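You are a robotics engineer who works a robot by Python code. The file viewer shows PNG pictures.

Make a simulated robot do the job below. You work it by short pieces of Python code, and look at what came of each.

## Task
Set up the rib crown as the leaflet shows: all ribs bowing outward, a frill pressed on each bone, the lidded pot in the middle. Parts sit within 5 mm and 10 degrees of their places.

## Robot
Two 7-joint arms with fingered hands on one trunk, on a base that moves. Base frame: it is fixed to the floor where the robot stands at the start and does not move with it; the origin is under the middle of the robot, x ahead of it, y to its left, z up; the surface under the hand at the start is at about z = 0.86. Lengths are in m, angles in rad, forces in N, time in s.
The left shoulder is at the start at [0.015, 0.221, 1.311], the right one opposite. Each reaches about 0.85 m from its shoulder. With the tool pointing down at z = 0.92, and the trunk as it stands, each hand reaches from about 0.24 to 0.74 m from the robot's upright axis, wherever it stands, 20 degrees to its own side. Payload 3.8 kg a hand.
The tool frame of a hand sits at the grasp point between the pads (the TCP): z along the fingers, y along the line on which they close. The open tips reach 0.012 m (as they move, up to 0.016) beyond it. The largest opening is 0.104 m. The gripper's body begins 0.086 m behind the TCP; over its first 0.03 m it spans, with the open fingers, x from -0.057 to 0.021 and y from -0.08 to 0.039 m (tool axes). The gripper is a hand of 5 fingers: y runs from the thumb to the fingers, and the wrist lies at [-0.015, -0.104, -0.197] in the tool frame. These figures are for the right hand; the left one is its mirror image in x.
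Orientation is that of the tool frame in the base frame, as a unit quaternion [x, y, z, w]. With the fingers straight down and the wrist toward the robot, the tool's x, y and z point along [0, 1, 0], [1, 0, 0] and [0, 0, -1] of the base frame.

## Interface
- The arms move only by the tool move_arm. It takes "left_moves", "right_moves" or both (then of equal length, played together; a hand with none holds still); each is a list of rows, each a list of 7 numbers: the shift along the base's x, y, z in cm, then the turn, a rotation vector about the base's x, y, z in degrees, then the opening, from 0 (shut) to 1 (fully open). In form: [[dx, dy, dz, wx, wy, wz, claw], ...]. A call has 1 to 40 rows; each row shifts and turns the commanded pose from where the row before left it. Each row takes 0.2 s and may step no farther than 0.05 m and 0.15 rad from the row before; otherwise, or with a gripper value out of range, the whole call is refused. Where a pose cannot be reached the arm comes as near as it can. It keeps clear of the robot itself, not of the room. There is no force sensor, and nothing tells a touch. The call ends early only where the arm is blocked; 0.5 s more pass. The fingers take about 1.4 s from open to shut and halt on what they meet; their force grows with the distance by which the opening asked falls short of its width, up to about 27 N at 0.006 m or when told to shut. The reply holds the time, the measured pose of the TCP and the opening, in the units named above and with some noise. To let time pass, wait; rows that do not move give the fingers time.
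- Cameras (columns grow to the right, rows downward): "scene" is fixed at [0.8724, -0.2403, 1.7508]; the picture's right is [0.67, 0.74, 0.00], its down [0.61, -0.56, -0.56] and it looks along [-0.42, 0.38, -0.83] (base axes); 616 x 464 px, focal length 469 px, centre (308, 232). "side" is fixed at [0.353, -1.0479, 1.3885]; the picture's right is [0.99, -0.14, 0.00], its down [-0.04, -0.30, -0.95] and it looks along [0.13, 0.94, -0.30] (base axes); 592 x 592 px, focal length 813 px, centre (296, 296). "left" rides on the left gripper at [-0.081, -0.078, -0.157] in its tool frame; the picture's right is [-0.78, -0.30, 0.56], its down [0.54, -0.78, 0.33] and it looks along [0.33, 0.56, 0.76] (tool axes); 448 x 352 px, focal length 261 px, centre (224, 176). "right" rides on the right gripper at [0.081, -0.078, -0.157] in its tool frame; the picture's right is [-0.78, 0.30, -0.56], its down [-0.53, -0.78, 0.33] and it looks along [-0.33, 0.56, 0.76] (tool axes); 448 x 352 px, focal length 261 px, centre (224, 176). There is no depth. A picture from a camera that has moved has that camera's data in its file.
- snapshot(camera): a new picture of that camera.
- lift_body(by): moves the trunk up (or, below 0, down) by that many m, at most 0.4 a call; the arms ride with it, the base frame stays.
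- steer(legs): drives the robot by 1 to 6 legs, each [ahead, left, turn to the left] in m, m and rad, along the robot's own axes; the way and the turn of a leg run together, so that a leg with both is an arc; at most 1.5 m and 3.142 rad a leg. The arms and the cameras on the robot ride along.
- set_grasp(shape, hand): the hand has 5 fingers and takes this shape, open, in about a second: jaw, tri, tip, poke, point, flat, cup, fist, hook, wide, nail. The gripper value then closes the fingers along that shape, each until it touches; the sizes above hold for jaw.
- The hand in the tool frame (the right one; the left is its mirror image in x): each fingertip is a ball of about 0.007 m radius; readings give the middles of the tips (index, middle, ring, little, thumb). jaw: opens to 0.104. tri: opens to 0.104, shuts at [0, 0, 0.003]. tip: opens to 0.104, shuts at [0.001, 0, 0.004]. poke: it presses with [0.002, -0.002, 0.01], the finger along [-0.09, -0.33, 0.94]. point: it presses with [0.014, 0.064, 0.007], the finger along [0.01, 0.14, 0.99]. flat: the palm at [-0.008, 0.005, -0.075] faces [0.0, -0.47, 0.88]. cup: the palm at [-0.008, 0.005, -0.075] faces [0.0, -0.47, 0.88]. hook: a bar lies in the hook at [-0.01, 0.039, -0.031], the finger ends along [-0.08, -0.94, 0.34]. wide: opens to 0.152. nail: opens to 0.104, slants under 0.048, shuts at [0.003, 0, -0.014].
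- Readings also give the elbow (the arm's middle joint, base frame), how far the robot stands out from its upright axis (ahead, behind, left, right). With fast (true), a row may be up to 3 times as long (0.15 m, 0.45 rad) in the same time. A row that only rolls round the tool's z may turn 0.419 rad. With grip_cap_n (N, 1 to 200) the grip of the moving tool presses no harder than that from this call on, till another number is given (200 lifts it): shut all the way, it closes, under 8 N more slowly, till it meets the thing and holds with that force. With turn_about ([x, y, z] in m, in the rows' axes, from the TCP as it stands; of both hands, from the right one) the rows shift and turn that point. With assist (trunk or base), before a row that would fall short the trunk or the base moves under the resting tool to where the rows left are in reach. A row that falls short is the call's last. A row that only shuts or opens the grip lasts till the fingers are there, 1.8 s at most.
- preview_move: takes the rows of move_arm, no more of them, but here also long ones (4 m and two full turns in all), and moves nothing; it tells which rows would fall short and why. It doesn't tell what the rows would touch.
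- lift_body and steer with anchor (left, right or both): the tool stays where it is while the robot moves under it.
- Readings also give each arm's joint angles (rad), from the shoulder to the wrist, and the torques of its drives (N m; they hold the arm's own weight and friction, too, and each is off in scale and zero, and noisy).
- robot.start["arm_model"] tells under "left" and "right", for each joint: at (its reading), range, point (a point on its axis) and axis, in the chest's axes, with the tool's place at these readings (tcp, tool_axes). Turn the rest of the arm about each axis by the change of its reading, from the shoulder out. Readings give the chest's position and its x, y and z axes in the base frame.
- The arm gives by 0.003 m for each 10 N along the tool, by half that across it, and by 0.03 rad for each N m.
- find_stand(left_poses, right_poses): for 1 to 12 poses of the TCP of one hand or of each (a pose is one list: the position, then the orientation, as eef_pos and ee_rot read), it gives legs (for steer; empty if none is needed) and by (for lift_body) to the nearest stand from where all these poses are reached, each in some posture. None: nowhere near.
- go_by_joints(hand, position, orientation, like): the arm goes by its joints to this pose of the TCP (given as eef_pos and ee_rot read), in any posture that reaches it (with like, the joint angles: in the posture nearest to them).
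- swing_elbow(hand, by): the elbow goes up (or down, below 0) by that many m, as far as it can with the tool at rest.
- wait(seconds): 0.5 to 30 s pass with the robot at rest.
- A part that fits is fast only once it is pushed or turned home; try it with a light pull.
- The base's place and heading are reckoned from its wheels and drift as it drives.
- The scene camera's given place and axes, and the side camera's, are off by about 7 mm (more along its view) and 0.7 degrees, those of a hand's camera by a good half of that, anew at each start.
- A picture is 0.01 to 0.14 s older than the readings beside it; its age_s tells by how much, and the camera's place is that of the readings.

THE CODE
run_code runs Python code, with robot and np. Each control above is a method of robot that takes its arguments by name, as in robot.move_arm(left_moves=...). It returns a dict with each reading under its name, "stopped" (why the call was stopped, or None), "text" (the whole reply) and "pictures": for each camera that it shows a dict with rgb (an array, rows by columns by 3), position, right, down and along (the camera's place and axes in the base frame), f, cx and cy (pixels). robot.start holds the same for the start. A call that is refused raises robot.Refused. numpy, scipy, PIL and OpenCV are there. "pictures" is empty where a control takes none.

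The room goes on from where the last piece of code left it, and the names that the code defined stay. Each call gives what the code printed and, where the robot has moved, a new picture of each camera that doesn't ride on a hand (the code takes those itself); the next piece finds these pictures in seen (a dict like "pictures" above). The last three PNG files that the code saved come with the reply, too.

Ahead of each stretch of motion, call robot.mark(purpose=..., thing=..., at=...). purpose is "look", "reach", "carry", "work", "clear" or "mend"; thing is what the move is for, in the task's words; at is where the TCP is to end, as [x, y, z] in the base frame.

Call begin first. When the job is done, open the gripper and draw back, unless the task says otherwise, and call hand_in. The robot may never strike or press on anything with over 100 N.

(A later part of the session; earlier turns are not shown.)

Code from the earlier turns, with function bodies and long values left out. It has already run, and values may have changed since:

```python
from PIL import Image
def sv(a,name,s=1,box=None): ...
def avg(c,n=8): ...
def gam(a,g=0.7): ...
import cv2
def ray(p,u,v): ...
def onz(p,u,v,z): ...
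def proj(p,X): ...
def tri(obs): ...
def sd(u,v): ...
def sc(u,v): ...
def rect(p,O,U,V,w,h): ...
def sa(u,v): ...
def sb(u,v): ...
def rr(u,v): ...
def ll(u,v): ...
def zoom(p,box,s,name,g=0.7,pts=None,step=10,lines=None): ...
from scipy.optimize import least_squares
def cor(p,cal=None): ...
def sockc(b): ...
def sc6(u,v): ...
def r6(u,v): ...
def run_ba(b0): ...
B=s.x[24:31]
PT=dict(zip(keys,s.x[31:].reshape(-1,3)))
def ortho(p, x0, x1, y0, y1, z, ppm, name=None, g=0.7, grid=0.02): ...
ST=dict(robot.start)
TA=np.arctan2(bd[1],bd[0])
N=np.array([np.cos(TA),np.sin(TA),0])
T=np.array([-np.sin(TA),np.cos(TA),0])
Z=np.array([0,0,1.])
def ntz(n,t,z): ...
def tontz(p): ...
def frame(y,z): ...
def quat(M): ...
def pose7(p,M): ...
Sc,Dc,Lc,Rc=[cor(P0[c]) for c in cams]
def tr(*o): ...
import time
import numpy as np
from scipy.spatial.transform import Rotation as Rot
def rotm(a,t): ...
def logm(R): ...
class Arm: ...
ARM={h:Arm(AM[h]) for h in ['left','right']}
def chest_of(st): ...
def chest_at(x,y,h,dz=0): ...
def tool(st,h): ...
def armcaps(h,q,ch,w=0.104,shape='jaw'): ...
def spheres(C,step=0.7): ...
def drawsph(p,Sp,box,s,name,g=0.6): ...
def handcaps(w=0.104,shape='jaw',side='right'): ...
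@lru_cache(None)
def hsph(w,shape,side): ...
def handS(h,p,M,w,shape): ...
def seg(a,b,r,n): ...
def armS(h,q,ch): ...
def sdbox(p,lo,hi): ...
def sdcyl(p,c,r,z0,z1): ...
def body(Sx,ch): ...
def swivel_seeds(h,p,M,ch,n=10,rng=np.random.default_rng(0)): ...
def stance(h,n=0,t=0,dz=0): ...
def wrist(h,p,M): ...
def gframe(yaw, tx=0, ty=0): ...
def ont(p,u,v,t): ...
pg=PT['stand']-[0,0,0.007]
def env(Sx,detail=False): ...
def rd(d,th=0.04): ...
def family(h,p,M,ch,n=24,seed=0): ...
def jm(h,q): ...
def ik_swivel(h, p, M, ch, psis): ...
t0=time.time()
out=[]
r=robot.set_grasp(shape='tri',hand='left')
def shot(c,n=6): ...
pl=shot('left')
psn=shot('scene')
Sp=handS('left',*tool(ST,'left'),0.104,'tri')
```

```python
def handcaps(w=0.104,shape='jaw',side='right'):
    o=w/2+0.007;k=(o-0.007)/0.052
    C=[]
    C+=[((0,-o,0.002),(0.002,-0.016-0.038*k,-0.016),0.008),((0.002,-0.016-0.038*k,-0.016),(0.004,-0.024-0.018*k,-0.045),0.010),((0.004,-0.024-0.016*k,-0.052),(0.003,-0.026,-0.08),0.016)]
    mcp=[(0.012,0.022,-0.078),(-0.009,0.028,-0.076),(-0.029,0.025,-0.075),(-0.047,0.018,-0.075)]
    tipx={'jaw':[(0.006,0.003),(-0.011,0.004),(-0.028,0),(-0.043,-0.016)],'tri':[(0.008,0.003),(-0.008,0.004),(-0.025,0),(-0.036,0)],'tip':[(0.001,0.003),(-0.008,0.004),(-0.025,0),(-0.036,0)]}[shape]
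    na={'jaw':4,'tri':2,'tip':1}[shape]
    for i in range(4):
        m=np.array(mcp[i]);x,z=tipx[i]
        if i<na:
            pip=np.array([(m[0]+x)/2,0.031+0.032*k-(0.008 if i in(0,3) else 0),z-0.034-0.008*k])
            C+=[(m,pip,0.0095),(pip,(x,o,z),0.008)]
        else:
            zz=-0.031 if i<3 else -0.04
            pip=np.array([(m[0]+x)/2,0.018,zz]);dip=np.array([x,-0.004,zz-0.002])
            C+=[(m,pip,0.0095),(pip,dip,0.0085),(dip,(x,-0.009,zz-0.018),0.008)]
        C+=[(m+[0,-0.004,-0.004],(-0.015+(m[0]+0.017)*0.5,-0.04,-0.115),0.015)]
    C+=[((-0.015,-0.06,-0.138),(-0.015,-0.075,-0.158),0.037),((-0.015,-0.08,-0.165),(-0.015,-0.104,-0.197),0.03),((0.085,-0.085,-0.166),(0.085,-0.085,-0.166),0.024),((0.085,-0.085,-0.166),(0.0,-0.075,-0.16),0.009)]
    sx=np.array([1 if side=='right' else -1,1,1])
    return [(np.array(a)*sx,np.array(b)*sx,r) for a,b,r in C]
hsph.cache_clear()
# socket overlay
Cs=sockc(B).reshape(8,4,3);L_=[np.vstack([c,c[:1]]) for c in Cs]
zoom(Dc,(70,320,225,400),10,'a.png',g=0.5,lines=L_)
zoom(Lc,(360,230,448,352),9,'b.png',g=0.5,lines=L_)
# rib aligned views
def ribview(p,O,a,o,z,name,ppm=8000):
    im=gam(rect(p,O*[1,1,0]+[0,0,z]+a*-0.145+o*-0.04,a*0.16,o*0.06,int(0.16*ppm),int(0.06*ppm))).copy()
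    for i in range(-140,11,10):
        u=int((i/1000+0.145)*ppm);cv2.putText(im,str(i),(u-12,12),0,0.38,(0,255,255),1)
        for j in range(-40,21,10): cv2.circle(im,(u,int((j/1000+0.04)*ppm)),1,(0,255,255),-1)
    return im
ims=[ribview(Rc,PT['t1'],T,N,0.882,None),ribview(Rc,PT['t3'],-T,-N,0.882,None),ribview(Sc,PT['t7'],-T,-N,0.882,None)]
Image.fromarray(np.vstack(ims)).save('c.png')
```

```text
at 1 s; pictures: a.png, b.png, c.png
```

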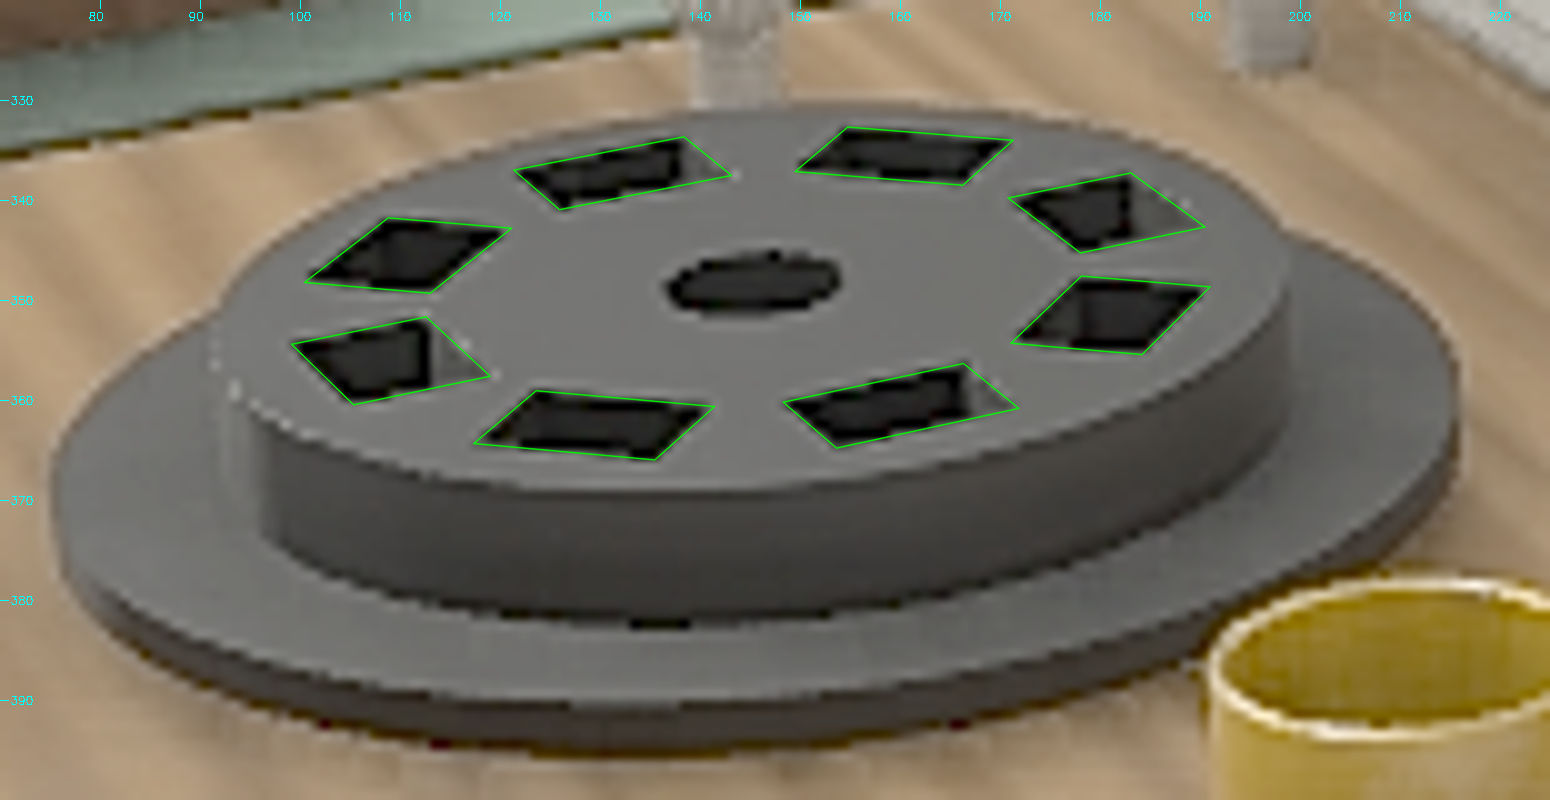

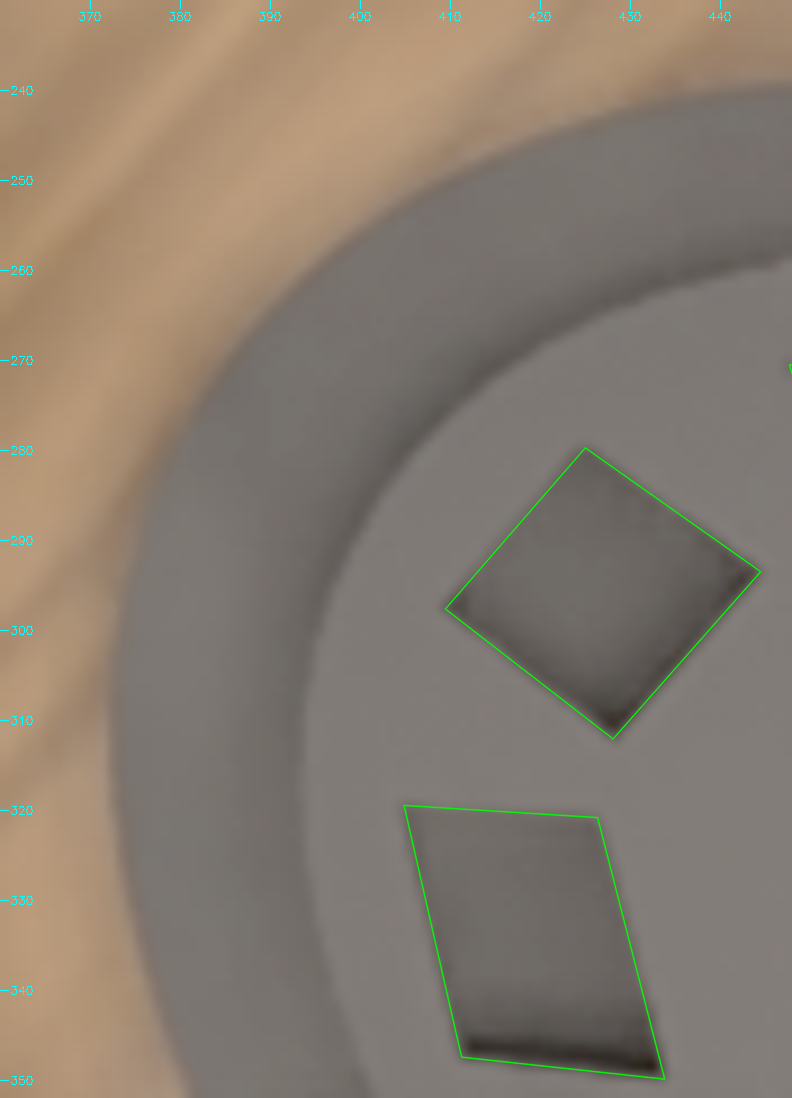

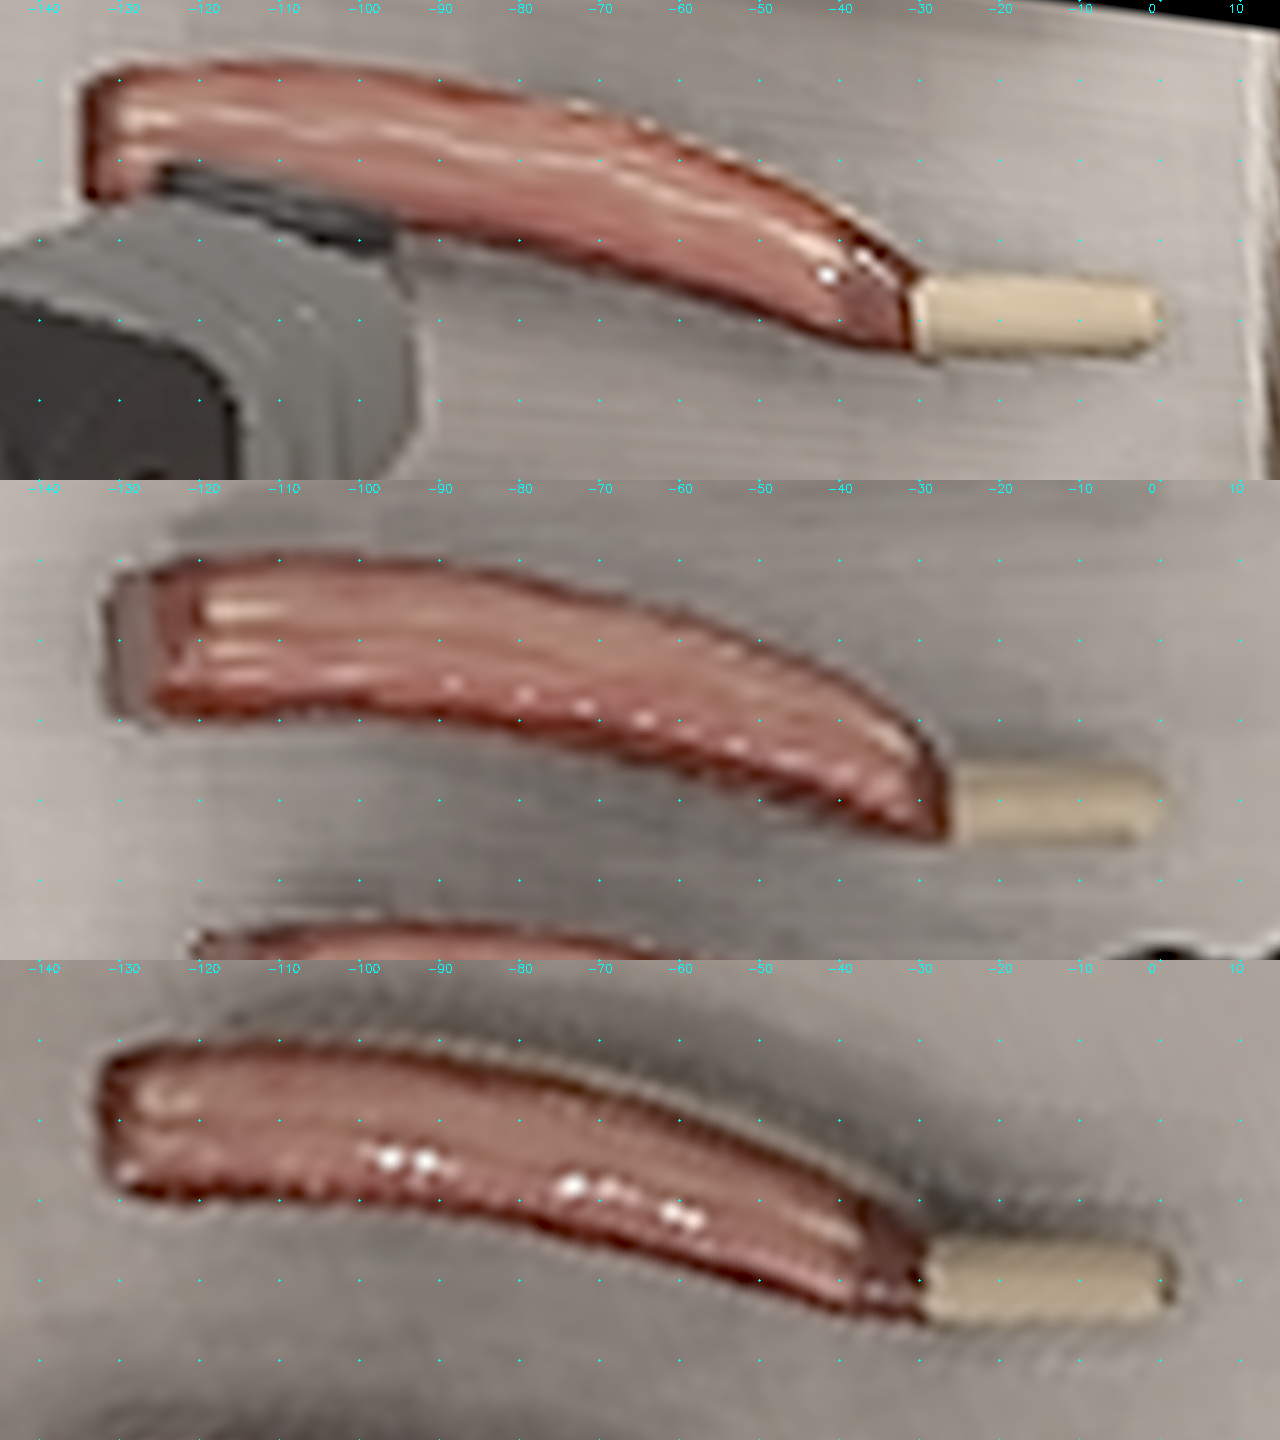

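```python
from scipy.spatial import cKDTree
from scipy.ndimage import map_coordinates, gaussian_filter
from scipy.interpolate import PchipInterpolator
def sil(p,V,ss=4,step=1.0):
    # V: rings x n x 3 (world). returns vertex indices on the outline, 2d normals
    q=proj(p,V);lo=np.floor(q.reshape(-1,2).min(0))-3;hi=np.ceil(q.reshape(-1,2).max(0))+3
    if ((V-p['position'])@p['along']).min()<0.03 or (hi-lo).max()>900: return np.zeros(0,int),np.zeros((0,2))
    m=np.zeros((int((hi[1]-lo[1])*ss),int((hi[0]-lo[0])*ss)),np.uint8);qq=(((q-lo)*ss-0.5)*16).astype(np.int32)
    for i in range(len(V)-1): cv2.fillConvexPoly(m,cv2.convexHull(qq[i:i+2].reshape(-1,2)),255,cv2.LINE_8,4)
    c=max(cv2.findContours(m,cv2.RETR_EXTERNAL,cv2.CHAIN_APPROX_NONE)[0],key=len)[:,0].astype(float)
    k=ss;tg=np.roll(c,-k,0)-np.roll(c,k,0);tg=sum(np.roll(tg,j,0) for j in range(-2,3));tg/=np.linalg.norm(tg,axis=1)[:,None]+1e-9
    n=np.c_[-tg[:,1],tg[:,0]];sel=np.arange(0,len(c),max(1,int(ss*step)));c=c[sel];n=n[sel]
    t=(c+n*3).round().astype(int);t[:,0]=t[:,0].clip(0,m.shape[1]-1);t[:,1]=t[:,1].clip(0,m.shape[0]-1)
    if (m[t[:,1],t[:,0]]>0).mean()>0.5: n=-n
    c=(c+0.5)/ss+lo;qf=q.reshape(-1,2);_,nn=cKDTree(qf).query(c,k=12)
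    d=qf[nn]-c[:,None];sc_=(d*n[:,None]).sum(-1)-0.35*np.abs(d[...,0]*n[:,None,1]-d[...,1]*n[:,None,0])
    idx=nn[np.arange(len(c)),sc_.argmax(1)];idx,u=np.unique(idx,return_index=True)
    return idx,n[u]
def feat(p):
    if '_f' not in p:
        a=np.sqrt(p['rgb'].astype(np.float32)+4)*12;y=a.mean(-1)
        p['_f']=[gaussian_filter(c,0.6) for c in (y,(a[...,0]-a[...,1])*2.0,((a[...,0]+a[...,1])/2-a[...,2])*1.5)]
    return p['_f']
def edges(p,q,n,rng=2.5):
    s=np.arange(-rng-0.5,rng+0.51,0.25);pts=q[:,None]+s[None,:,None]*n[:,None]-0.5;tg=np.c_[-n[:,1],n[:,0]][:,None]*0.6
    g=0
    for c in feat(p):
        v=sum(map_coordinates(c,[(pts+k*tg)[...,1],(pts+k*tg)[...,0]],order=1,mode='nearest') for k in(-1,0,1))/3
        g=g+(v[:,4:]-v[:,:-4])**2
    g=np.sqrt(g);s=s[2:-2];i=(g*np.exp(-0.5*(s/(rng*0.9))**2)).argmax(1);ar=np.arange(len(q))
    for _ in range(3):
        i=i.clip(1,len(s)-2);i=i+(g[ar,i+1]>g[ar,i])*1-((g[ar,i-1]>g[ar,i])&(g[ar,i+1]<=g[ar,i]))*1
    ok=(i>0)&(i<len(s)-1);J=(i[:,None]+np.arange(-3,4)).clip(0,len(s)-1);gw=np.maximum(g[ar[:,None],J]-0.75*g[ar,i][:,None],0)
    off=(gw*s[J]).sum(1)/(gw.sum(1)+1e-9);st=g[ar,i]
    H,W=p['rgb'].shape[:2];ok&=(q[:,0]>3)&(q[:,0]<W-3)&(q[:,1]>3)&(q[:,1]<H-3)
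    return q+off[:,None]*n,ok*np.clip((st-2.5)/8,0,1)
def hidden(p,X,Sx,marg=0.002,dm=0.0):
    if Sx is None or len(Sx)==0 or len(X)==0: return np.zeros(len(X),bool)
    d=X-p['position'];Ld=np.linalg.norm(d,axis=1);d=d/Ld[:,None];c=Sx[:,:3]-p['position'];keep=np.linalg.norm(c,axis=1)>Sx[:,3]+0.012;c=c[keep];r=Sx[keep,3]
    t=d@c.T;dd=(c*c).sum(1)[None]-t*t
    return ((dd<(r+marg)[None]**2)&(t>0)&(t<Ld[:,None]+dm)).any(1)
RA=np.r_[np.linspace(0,0.1,101),np.linspace(0.1,0.13,31)];TH=np.linspace(0,2*np.pi,72,endpoint=False)
RP=np.array([0,0.0015,0.0055,0.012,0.017,0.0215, 0.008,0.009,0.009,0.009,0.008,0.0055, 0.012,0.014,0.014,0.014,0.012,0.007, 0.022,0.005,0.13,0.1])
def ribmesh(P=None):
    P=RP if P is None else P
    a=np.linspace(0,0.1,101)
    o=PchipInterpolator([0,.02,.04,.06,.08,.09,.1],np.r_[0,P[:6]])(a)
    kn=[0,.004,.03,.07,.09,.1];ht=PchipInterpolator(kn,P[6:12])(a);hw=PchipInterpolator(kn,P[12:18])(a)
    ex=2/np.interp(a,[0,.085,.1],[4.5,4.5,2.5])[:,None]
    ang=TH;c=np.cos(ang)[None];s=np.sin(ang)[None];rad=(np.abs(c)**(2/ex)+np.abs(s)**(2/ex))**(-ex/2)
    m=np.stack([o[:,None]+ht[:,None]*c*rad,hw[:,None]*s*rad,a[:,None]*P[21]/0.1+0*c],-1)
    b=np.linspace(0,1,31);rb=P[19]*np.interp(b,[0,.9,.967,1],[1,.98,.88,.6])
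    bn=np.stack([P[18]+rb[:,None]*c,rb[:,None]*s,(P[21]+b*(P[20]-P[21]))[:,None]+0*c],-1)
    return np.vstack([m,bn])   # rib frame: x outward, y tangential, z along the bone; origin: middle of the foot
def lying(x,y,yaw,z,roll=0,pitch=0):
    a=np.array([np.cos(yaw),np.sin(yaw),0]);o=np.cross(a,Z);M=np.stack([o,-Z,a],1)@rotm([0,0,1],roll)@rotm([1,0,0],pitch)
    return np.array([x,y,z]),M
def rob_sph(st,h,O=None):
    x,M=tool(st,h);Sx=np.vstack([handS(h,x,M,max(0,st[h+'_grip_width']),st[h+'_shape']),armS(h,st[h+'_joint angles'],chest_of(st))])
    if O is not None: Sx[:,:3]=Sx[:,:3]@O[1].T+O[0]
    return Sx
rp=[]
for i in range(8):
    a=T if i==1 else -T;o=np.cross(a,Z);f=PT['t%d'%i]-a*0.13-o*0.022;rp.append([f[0],f[1],np.arctan2(a[1],a[0])])
x=np.r_[RP,0.8805,np.ravel(rp)];x0=x.copy();occ0=rob_sph(robot.start,'right')
def ribsph(p,M,V=None):
    V=ribmesh() if V is None else V;c=V[::6].mean(1);return np.c_[p+c@M.T,np.where(np.arange(len(V))[::6]<98,0.013,0.006)]
for it in range(6):
    V=ribmesh(x[:22]);obs=[];ps=[lying(*x[23+3*i:26+3*i],x[22]) for i in range(8)]
    for i in range(8):
        W=ps[i][0]+V@ps[i][1].T;oc=np.vstack([occ0]+[ribsph(*ps[j],V) for j in range(8) if j!=i])
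        for p in (Sc,Dc,Rc,Lc):
            idx,n=sil(p,W)
            if len(idx)==0: continue
            Xs=W.reshape(-1,3)[idx];e,w=edges(p,proj(p,Xs),n,2.5 if it<3 else 1.5);w=w*~hidden(p,Xs,oc,0.003)
            if p is Lc: w=w*(i>3)*(np.abs(Xs@T+0.118+0.06)<0.0)
            k=w>0;obs.append((i,p,idx[k],n[k],e[k],w[k]))
    def res(x):
        V=ribmesh(x[:22]).reshape(-1,3);r=[(x[:22]-x0[:22])/0.002]
        for i,p,idx,n,e,w in obs:
            f,M=lying(*x[23+3*i:26+3*i],x[22]);r.append(((proj(p,f+V[idx]@M.T)-e)*n).sum(1)*w/0.4)
        return np.concatenate(r)
    s=least_squares(res,x,loss='cauchy',x_scale=0.001,max_nfev=15);x=s.x
print(np.round(x[:23]*1000,1));RP=x[:22].copy();RV=ribmesh();RIB=[lying(*x[23+3*i:26+3*i],x[22]) for i in range(8)]
for i in range(8): print(i,tontz(RIB[i][0]),np.degrees(x[25+3*i]-TA))
def outl(p,Ws):
    return np.vstack([W.reshape(-1,3)[sil(p,W)[0]] for W in Ws])
Ws=[f+RV@M.T for f,M in RIB]
zoom(Rc,(100,130,240,350),6,'a.png',pts=outl(Rc,Ws));zoom(Dc,(180,360,470,480),5,'b.png',pts=outl(Dc,Ws));zoom(Sc,(160,240,400,430),6,'c.png',pts=outl(Sc,Ws))
```

```text
[ -0.1   1.4   5.9  12.2  16.3  21.4   7.    9.8  10.    9.7   8.9   5.3   8.2  12.8  14.5  14.5  12.2   8.6  21.5   4.3 131.2 100.6 882.7]
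0 [ 0.3403 -0.1618  0.8827] -91.2514576907435
1 [ 0.3662 -0.2927  0.8827] 91.06896873959107
2 [ 0.4362 -0.1789  0.8827] -89.11776349327236
3 [ 0.4814 -0.1668  0.8827] -89.23552274081607
4 [ 0.5341 -0.1825  0.8827] -89.14075346614482
5 [ 0.5831 -0.1781  0.8827] -89.05739016381372
6 [ 0.6274 -0.1562  0.8827] -85.95307949139932
7 [ 0.6811 -0.1818  0.8827] -89.0957611944778
at 1 s; pictures: a.png, b.png, c.png
```

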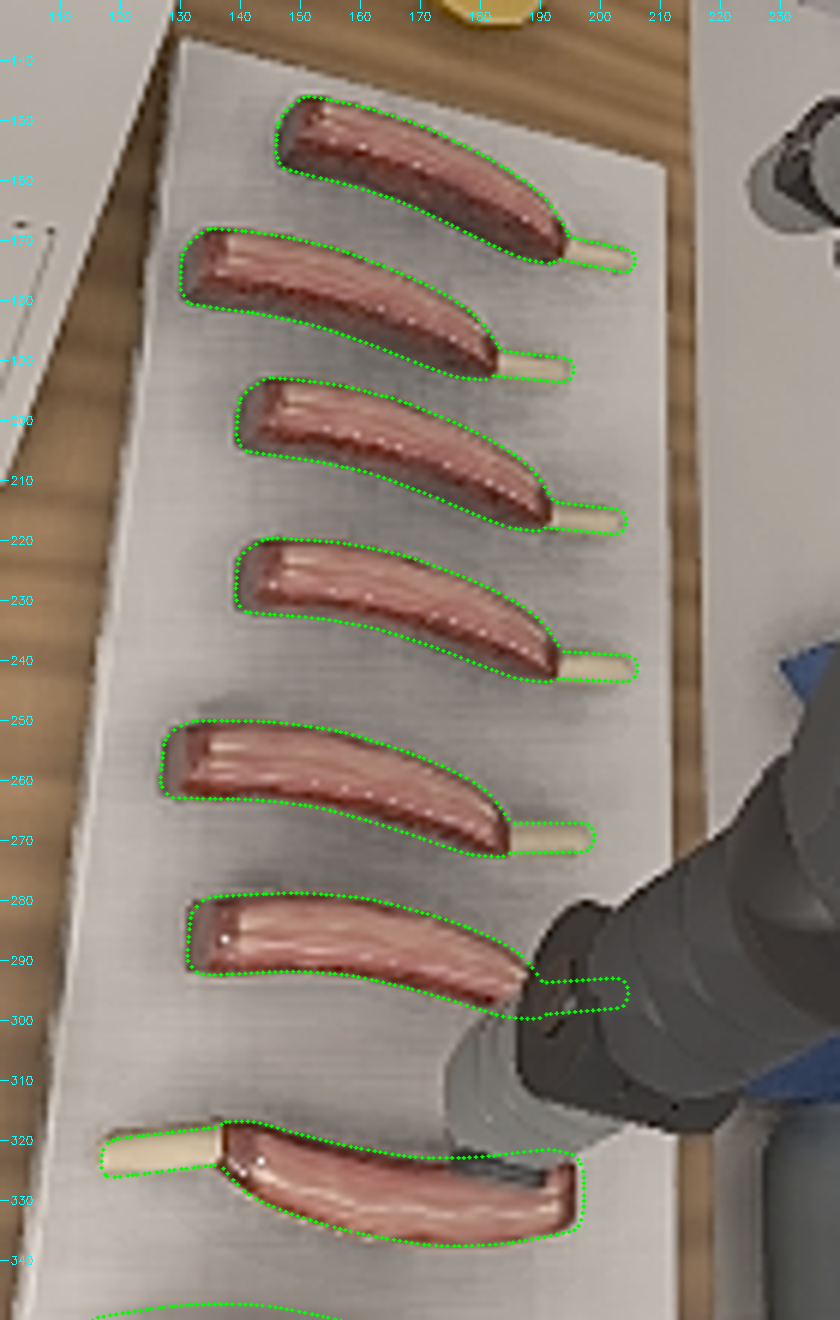

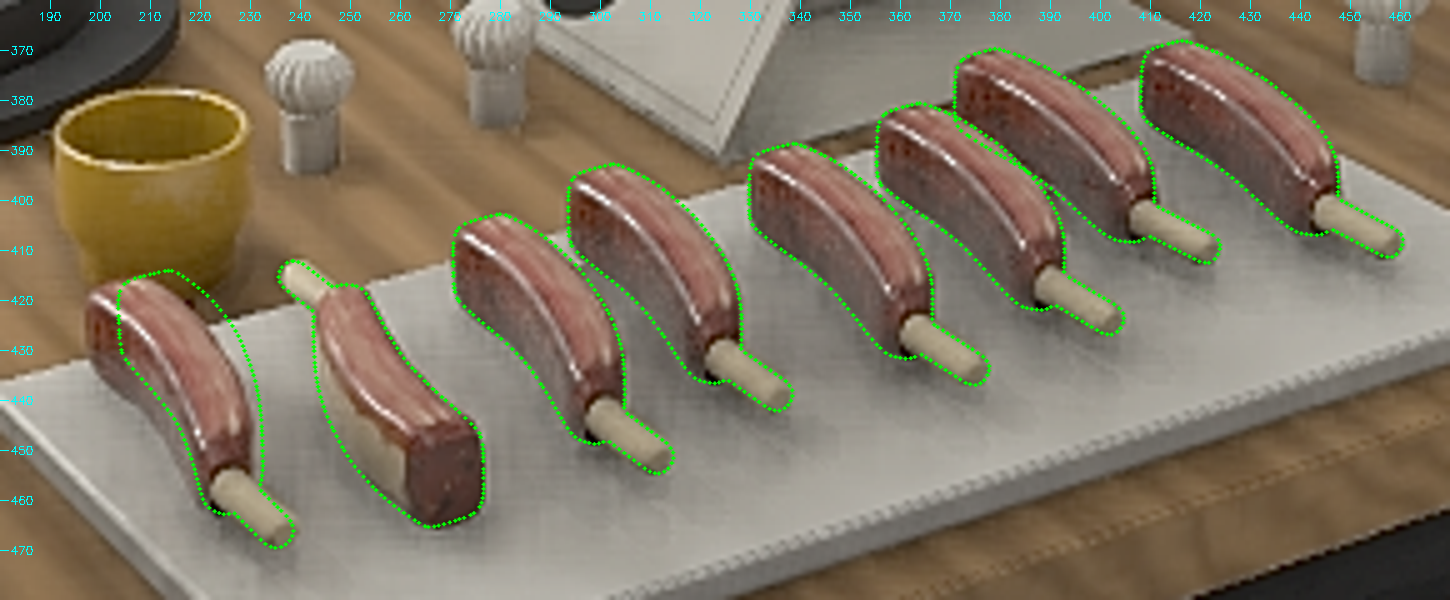

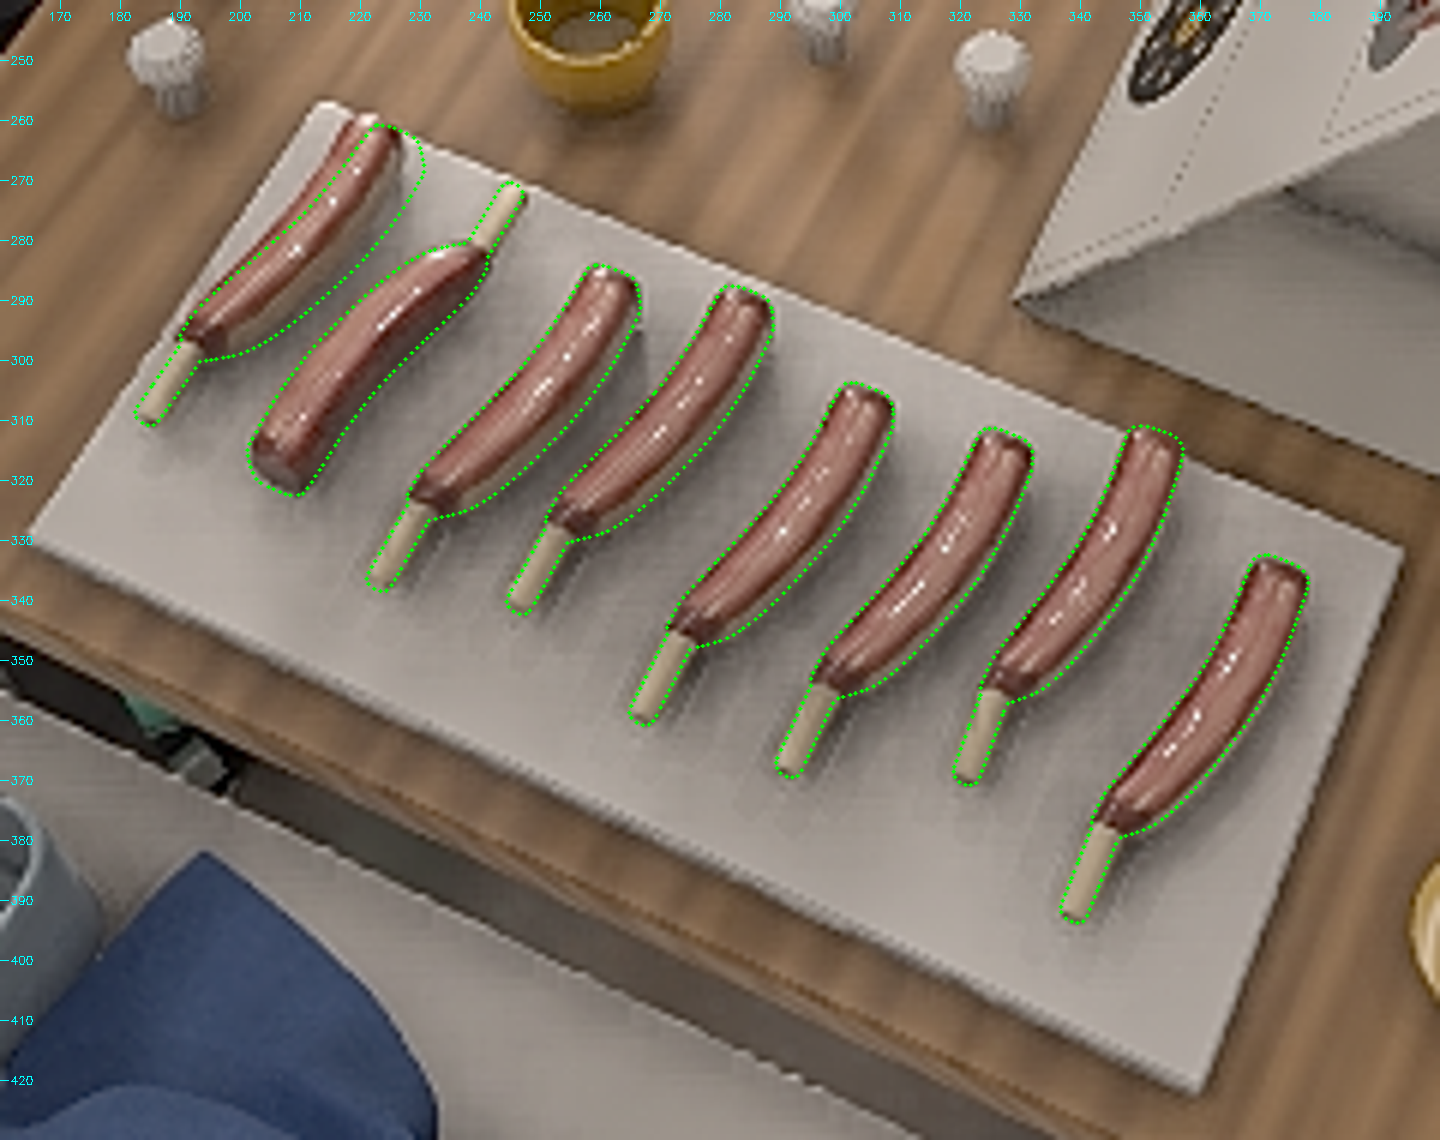

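```python
def fitpose(V,p0,M0,pics,occ=None,sig=(0.005,0.005,0.005,0.1,0.1,0.1),rngs=(5,4,3,2,1.5,1.5),piv=(0,0,0),wfun=None,info=False):
    # pose change: shift (world) and turn (world axes) about the model point piv
    piv=np.array(piv,float);x=np.zeros(6);sig=np.array(sig);c0=p0+M0@piv;Vf=V.reshape(-1,3)
    def pose(x): M=Rot.from_rotvec(x[3:]).as_matrix()@M0;return c0+x[:3]-M@piv,M
    for rg in rngs:
        f,M=pose(x);W=f+V@M.T;obs=[]
        for p in pics:
            idx,n=sil(p,W)
            if len(idx)==0: continue
            Xs=W.reshape(-1,3)[idx];k=1 if p['cam'] in('scene','side') else 1.5
            e,w=edges(p,proj(p,Xs),n,rg*k);w=w*~hidden(p,Xs,occ,0.0015)
            if wfun: w=w*wfun(p,Vf[idx])
            kk=w>0;obs.append((p,Vf[idx[kk]],n[kk],e[kk],w[kk]/(0.5*k)/np.sqrt(2)))
        def res(x):
            f,M=pose(x);return np.concatenate([((proj(p,f+v@M.T)-e)*n).sum(1)*w for p,v,n,e,w in obs])
        for _ in range(6):
            r=res(x);J=np.stack([(res(x+1e-5*np.eye(6)[i])-r)/1e-5 for i in range(6)],1);w=1/(1+(r/(0.6*rg))**2)
            H=J.T@(J*w[:,None])+np.diag(1/sig**2);x=x-np.linalg.solve(H,J.T@(w*r)+x/sig**2)
    f,M=pose(x)
    if info:
        st=[(p['cam'],len(v),round(float(np.median(np.abs(((proj(p,f+v@M.T)-e)*n).sum(1)))),2) if len(v) else 0) for p,v,n,e,w in obs]
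        return f,M,st,np.sqrt(np.diag(np.linalg.inv(H)))
    return f,M
FLAT=(0.005,0.005,1e-5,1e-5,1e-5,0.1)
f,M=lying(*ntz(0.330,-0.161,0)[:2],TA+np.radians(-86),0.8827)
RIB[0]=fitpose(RV,f,M,[Sc,Dc],occ0,FLAT,(3,2,2,1.5,1.5));print(tontz(RIB[0][0]),np.degrees(np.arctan2(RIB[0][1][1,2],RIB[0][1][0,2])-TA))
def lathe(z,r,dz=0.0007):
    zz=[];rr_=[]
    for i in range(len(z)-1):
        n=max(2,int(np.hypot(z[i+1]-z[i],r[i+1]-r[i])/dz)) if dz else 2
        zz+=list(np.linspace(z[i],z[i+1],n,endpoint=False));rr_+=list(np.linspace(r[i],r[i+1],n,endpoint=False))
    zz=np.r_[zz,z[-1]];rr_=np.r_[rr_,r[-1]];th=np.linspace(0,2*np.pi,120,endpoint=False)
    return np.stack([rr_[:,None]*np.cos(th),rr_[:,None]*np.sin(th),zz[:,None]+0*th],-1)
ZT=0.858
PROF={'stand':([0,0.067,0.071,0.081,0.082],[0.0142,0.0142,0.028,0.028,0.027]),
'pot':([0,0.008,0.016,0.026,0.042,0.043],[0.021,0.0225,0.027,0.029,0.029,0.028]),
'lid':([0,0.004,0.005,0.007,0.011,0.0112,0.025,0.027],[0.022,0.022,0.029,0.029,0.012,0.007,0.008,0.006]),
'frill':([0,0.017,0.0175,0.022,0.027,0.032,0.036],[0.0085,0.0085,0.009,0.0122,0.013,0.011,0.007])}
MESH={k:lathe(*v) for k,v in PROF.items()};I3=np.eye(3);OBJ={}
UP=(0.005,0.005,0.002,1e-5,1e-5,1e-5)
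for k in ['stand','pot','lid']+['f%d'%i for i in range(8)]:
    m='frill' if k[0]=='f' else k
    pics=[Sc,Dc]+([Rc] if k in('pot','lid','f3','f4') else [])+([Lc] if k in('f6',) else [])
    OBJ[k]=fitpose(MESH[m],np.r_[PT[k][:2],ZT],I3,pics,None,UP,(2,1.5,1.5))[0];print(k,tontz(OBJ[k]))
Ws=[OBJ[k]+MESH['frill' if k[0]=='f' else k] for k in OBJ]+[RIB[0][0]+RV@RIB[0][1].T]
zoom(Dc,(370,280,530,410),9,'a.png',pts=outl(Dc,Ws));zoom(Dc,(70,350,300,480),6,'b.png',pts=outl(Dc,Ws));zoom(Rc,(0,90,220,352),5,'c.png',pts=outl(Rc,Ws))
```

```text
[ 0.3306 -0.1605  0.8827] -86.39115030712074
stand [0.8032 0.028  0.8547]
pot [ 0.3774 -0.0884  0.8565]
lid [ 0.7852 -0.2567  0.8593]
f0 [ 0.2093 -0.0409  0.8597]
f1 [ 0.2229 -0.1075  0.8595]
f2 [ 0.2445 -0.1678  0.8599]
f3 [ 0.4511 -0.0456  0.8593]
f4 [ 0.519  -0.0448  0.8592]
f5 [0.4194 0.3015 0.8596]
f6 [0.5208 0.2815 0.8588]
f7 [ 0.7861 -0.1699  0.8592]
at 1 s; pictures: a.png, b.png, c.png
```

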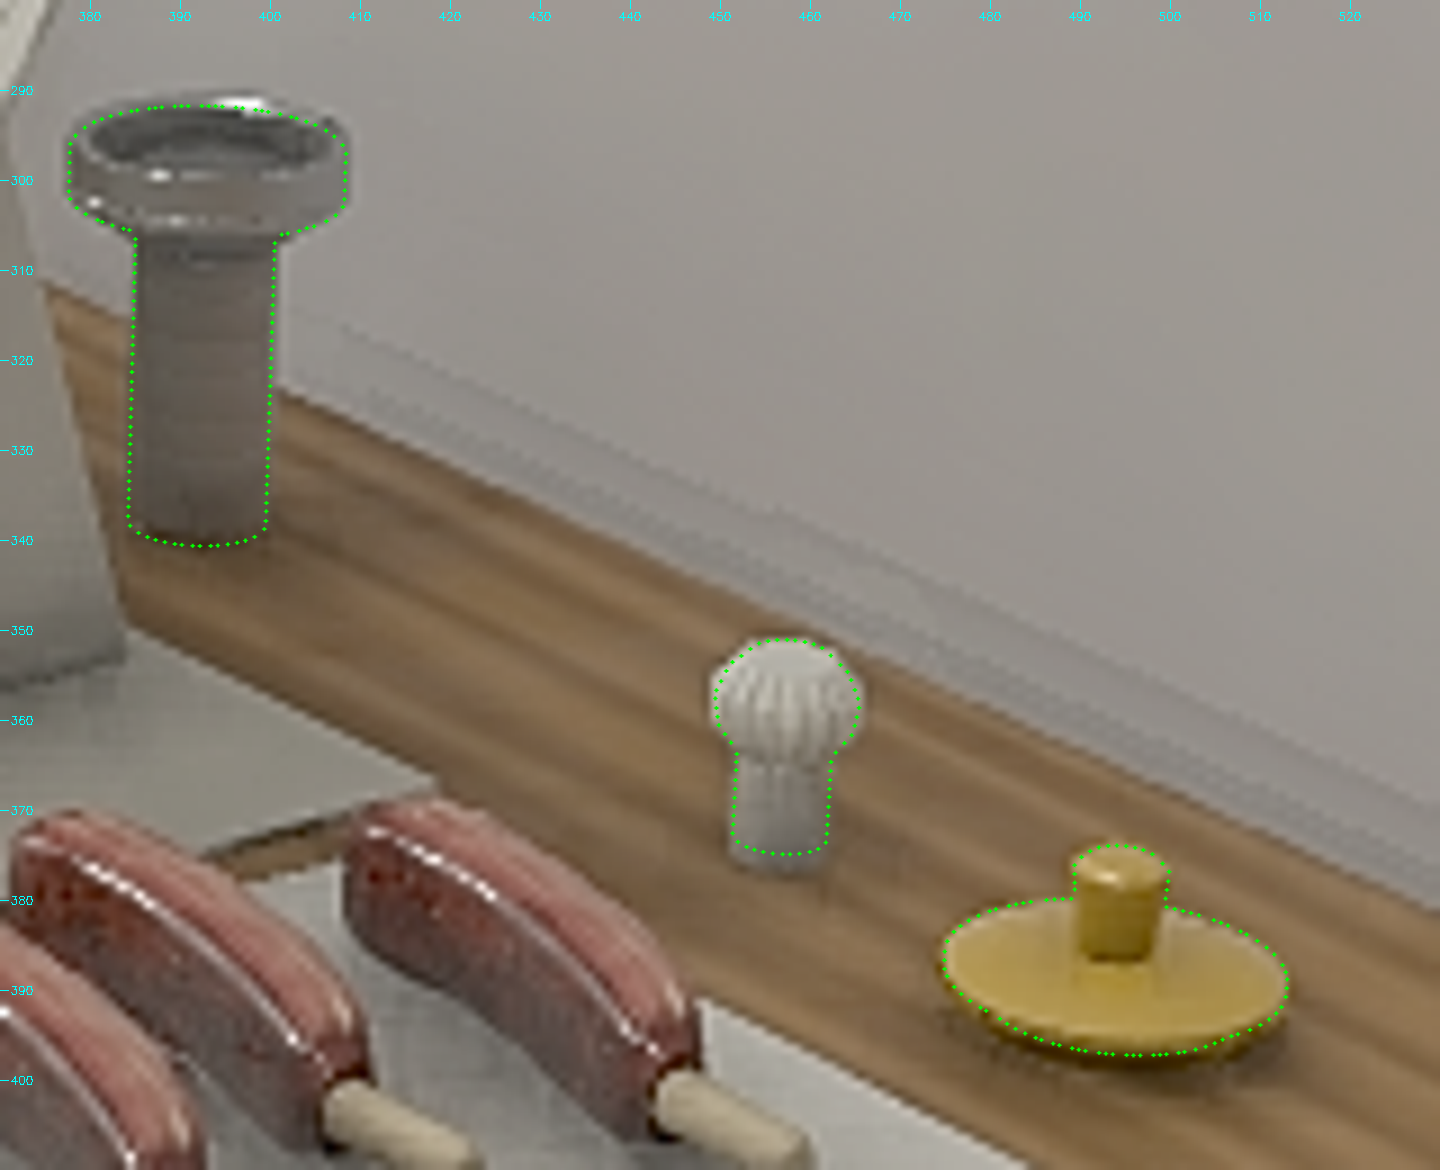

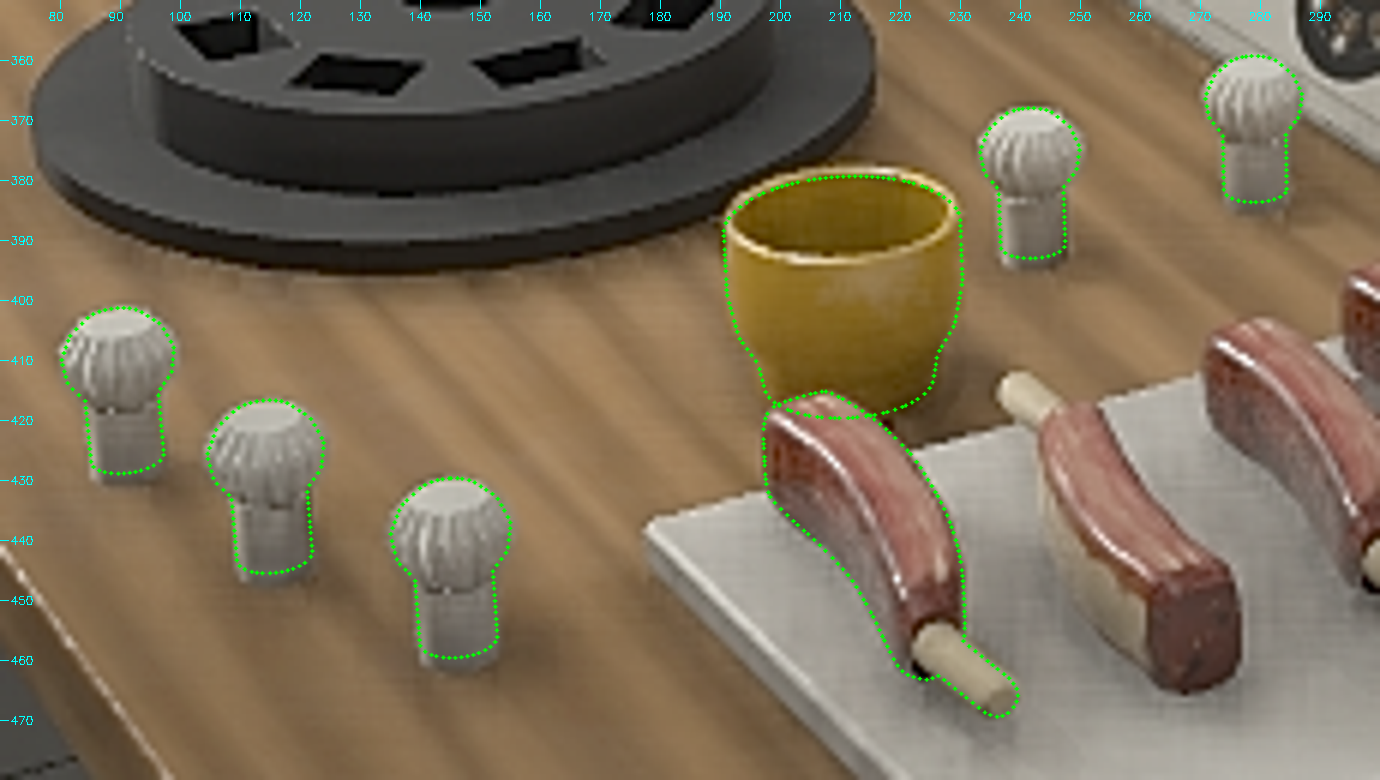

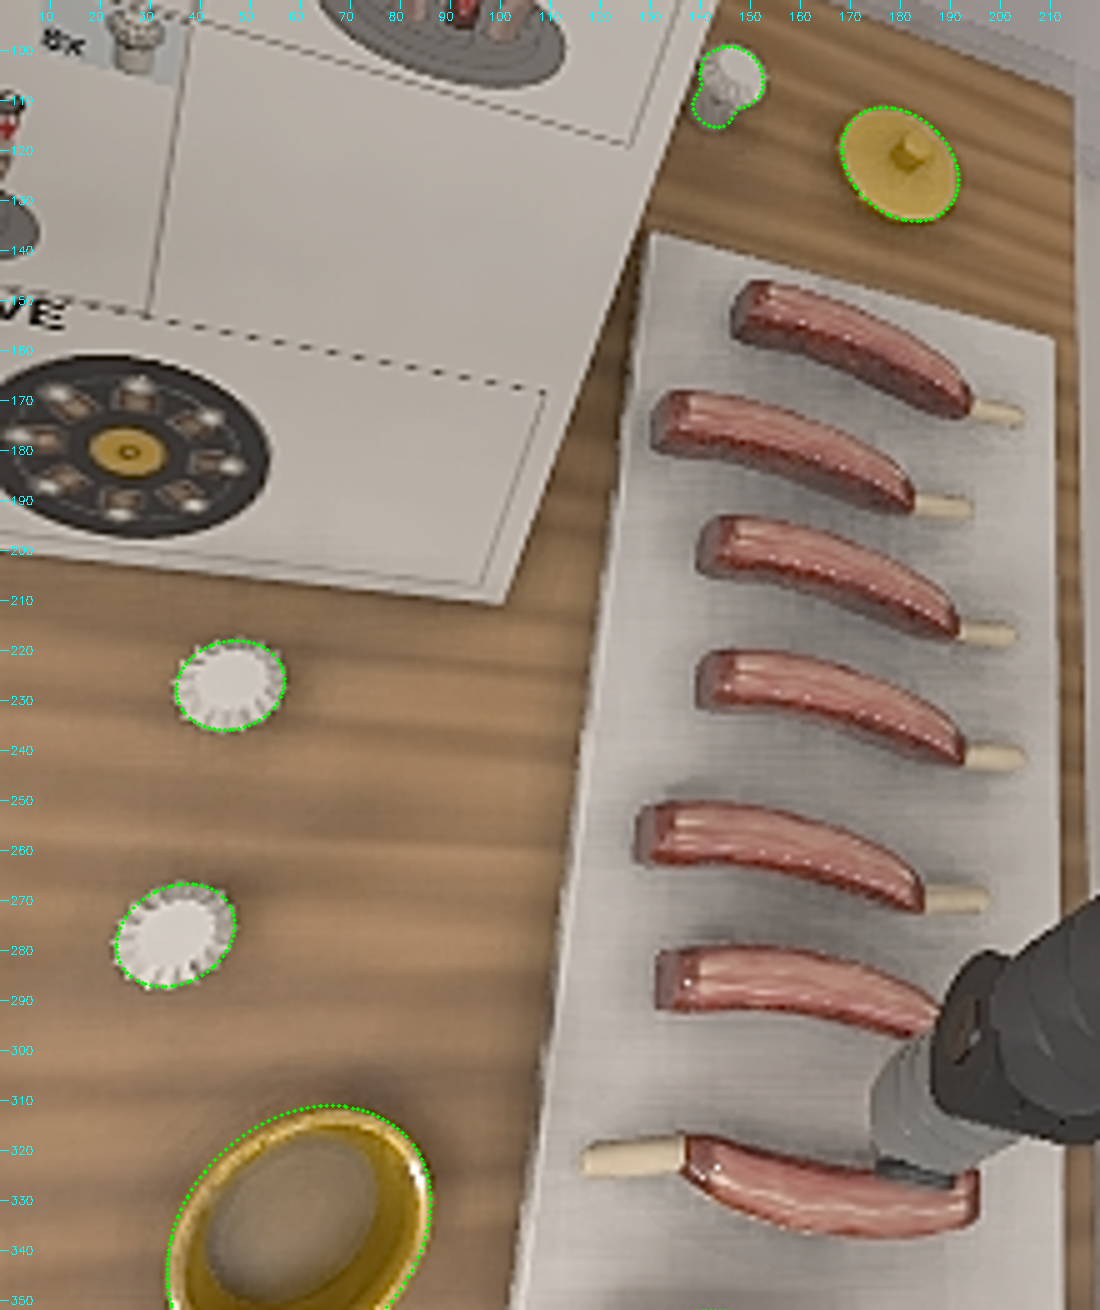

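```python
def sockpose(k,b=None):
    b=B if b is None else b
    a=b[4]+(k+1)*np.pi/4;er=np.array([np.cos(a),np.sin(a),0]);return b[:3]+er*b[3],np.stack([er,np.cross(Z,er),Z],1)
print([round(float(np.degrees(np.arctan2(sockpose(k)[1][1,0],sockpose(k)[1][0,0])-TA))) for k in range(8)])
PS=np.radians(np.arange(0,151,15))
def okpose(h,p,M,ch,w=0.03,shape='tri',mb=0.015,me=0.015,dmax=0.6):
    hs=handS(h,p,M,w,shape)
    if body(hs,ch)<mb: return []
    sg=1 if h=='left' else -1
    if np.linalg.norm(wrist(h,p,M)-(ch[0]+ch[1]@[0.04,sg*0.221,0]))>dmax: return []
    return [int(round(np.degrees(ps))) for ps,a in ik_swivel(h,p,M,ch,PS*SW) if body(a[2:],ch)>mb and env(a)>me]
SW=1
ch=chest_of(ST);x,M=tool(ST,'left')
for ps,a in ik_swivel('left',x,M,ch,np.radians([-60,60])): print(ps,a[5])
x,M=tool(ST,'right')
for ps,a in ik_swivel('right',x,M,ch,np.radians([-60,60])): print(ps,a[5])
```

```text
[0, 45, 90, 135, -180, -135, -90, -45]
-1.0471975511965976 [0.0641 0.4965 1.2201 0.07  ]
1.0471975511965976 [0.2727 0.1135 1.2201 0.07  ]
-1.0471975511965976 [ 0.299  -0.2503  1.2422  0.07  ]
1.0471975511965976 [0.098  0.0526 1.2422 0.07  ]
at 1 s; pictures: none, as the robot has not moved
```

```python
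SW=-1
for st in [(25,-0.02,0),(35,-0.022,0),(35,-0.022,-0.04),(45,-0.022,0),(45,-0.022,-0.04),(55,-0.022,-0.04)]:
    ch=stance(*st);print('stance',st)
    for k in range(0,8,2):
        c,Ms=sockpose(k);p=c+Ms[:,0]*0.0215;p[2]=0.99
        print('  L sock',k*45,[y for y in range(-120,121,15) if len(okpose('left',p,gframe(y),ch))>=2])
    for nm,p in [('hand',ntz(0.38,-0.02,1.13))]:
        print('  L',nm,[y for y in range(-120,121,15) if len(okpose('left',p,gframe(y),ch))>=2])
    for nm,p in [('lid',OBJ['lid']+[0,0,0.02]),('f7',OBJ['f7']+[0,0,0.026])]:
        print('  R',nm,[(y,tx,ty) for y in range(-60,61,15) for tx in (0,-12) for ty in (0,15,30,45) if env(handS('right',p,gframe(y,tx,ty),0.04,'tri'))>0.008 and len(okpose('right',p,gframe(y,tx,ty),ch))>=2][:14])
    print('  R ribs',[len(okpose('right',f+M@[0,0,0.04],gframe(0),ch)) for f,M in RIB])
```

```text
stance (25, -0.02, 0)
  L sock 0 [-90, -75, -60, -45, -30, -15, 0, 15, 30, 45, 60, 75, 90, 105]
  L sock 90 [-120, -105, -90, -75, -60, -45, -30, -15, 0, 15, 30, 45, 60, 75, 90, 105, 120]
  L sock 180 [-120, -105, -90, -75, -60, -45, -30, -15, 0, 15, 30, 45, 60, 75, 90, 105, 120]
  L sock 270 [-120, -105, -90, -75, -60, -45, -30, -15, 0, 15, 30, 45, 60, 75, 90, 105, 120]
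  L hand [-120, -105, -90, -75, -60, -45, -30, -15, 0, 15, 30, 45, 60]
  R lid []
  R f7 []
  R ribs [10, 9, 10, 10, 11, 11, 11, 11]
stance (35, -0.022, 0)
  L sock 0 [-75, -60, -45, -30, -15, 0, 15, 30, 45, 60, 75]
  L sock 90 [-120, -105, -90, -75, -60, -45, -30, -15, 0, 15, 30, 45, 60, 75, 90, 105, 120]
  L sock 180 [-120, -105, -90, -75, -60, -45, -30, -15, 0, 15, 30, 45, 60, 75, 90, 105, 120]
  L sock 270 [-120, -105, -90, -75, -60, -45, -30, -15, 0, 15, 30, 45, 60, 75, 90]
  L hand [-120, -105, -90, -75, -60, -45, -30, -15, 0, 15, 30, 45]
  R lid []
  R f7 [(-30, 0, 45), (-15, -12, 45)]
  R ribs [8, 8, 9, 10, 11, 11, 11, 11]
stance (35, -0.022, -0.04)
  L sock 0 [-75, -60, -45, -30, -15, 0, 15, 30, 45, 60, 75, 90]
  L sock 90 [-120, -105, -90, -75, -60, -45, -30, -15, 0, 15, 30, 45, 60, 75, 90, 105, 120]
  L sock 180 [-120, -105, -90, -75, -60, -45, -30, -15, 0, 15, 30, 45, 60, 75, 90, 105, 120]
  L sock 270 [-120, -105, -90, -75, -60, -45, -30, -15, 0, 15, 30, 45, 60, 75, 90, 105]
  L hand [-120, -105, -90, -75, -60, -45, -30, -15, 0, 15, 30, 45, 60]
  R lid []
  R f7 [(-30, 0, 45), (-15, -12, 45)]
  R ribs [9, 9, 10, 10, 11, 11, 11, 11]
stance (45, -0.022, 0)
  L sock 0 [-60, -45, -30, -15, 0, 15, 30, 45, 60]
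  L sock 90 [-90, -75, -60, -45, -30, -15, 0, 15, 30, 45, 60, 75, 90, 105, 120]
  L sock 180 [-120, -105, -90, -75, -60, -45, -30, -15, 0, 15, 30, 45, 60, 75, 90, 105, 120]
  L sock 270 [-105, -90, -75, -60, -45, -30, -15, 0, 15, 30, 45, 60]
  L hand [-105, -90, -75, -60, -45, -30, -15, 0, 15, 30]
  R lid [(-30, 0, 0), (-15, 0, 0), (0, 0, 0)]
  R f7 [(-30, 0, 15), (-30, 0, 45), (-15, 0, 30), (-15, 0, 45), (-15, -12, 45), (0, -12, 30), (15, -12, 15), (30, -12, 0)]
  R ribs [7, 7, 8, 9, 10, 11, 11, 11]
stance (45, -0.022, -0.04)
  L sock 0 [-60, -45, -30, -15, 0, 15, 30, 45, 60, 75]
  L sock 90 [-90, -75, -60, -45, -30, -15, 0, 15, 30, 45, 60, 75, 90, 105, 120]
  L sock 180 [-120, -105, -90, -75, -60, -45, -30, -15, 0, 15, 30, 45, 60, 75, 90, 105, 120]
  L sock 270 [-105, -90, -75, -60, -45, -30, -15, 0, 15, 30, 45, 60, 75]
  L hand [-105, -90, -75, -60, -45, -30, -15, 0, 15, 30, 45]
  R lid [(-30, 0, 0), (-15, 0, 0), (0, 0, 0)]
  R f7 [(-30, 0, 15), (-30, 0, 45), (-15, 0, 30), (-15, 0, 45), (-15, -12, 45), (0, -12, 30), (15, -12, 15), (30, -12, 0)]
  R ribs [8, 7, 9, 9, 10, 11, 11, 11]
stance (55, -0.022, -0.04)
  L sock 0 [-30, -15, 0, 15, 30, 45]
  L sock 90 [-75, -60, -45, -30, -15, 0, 15, 30, 45, 60, 75, 90, 105]
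  L sock 180 [-120, -105, -90, -75, -60, -45, -30, -15, 0, 15, 30, 45, 60, 75, 90, 105, 120]
  L sock 270 [-90, -75, -60, -45, -30, -15, 0, 15, 30, 45, 60]
  L hand [-90, -75, -60, -45, -30, -15, 0, 15, 30]
  R lid [(-45, 0, 0), (-30, 0, 0), (-15, 0, 0), (0, 0, 0), (15, 0, 0)]
  R f7 [(-30, 0, 15), (-30, 0, 45), (-15, 0, 30), (-15, 0, 45), (-15, -12, 45), (0, 0, 30), (0, -12, 30), (0, -12, 45), (15, 0, 15), (15, -12, 15), (15, -12, 30), (30, -12, 0), (45, -12, 0)]
  R ribs [5, 5, 7, 8, 9, 11, 11, 11]
at 1 s; pictures: none, as the robot has not moved
```

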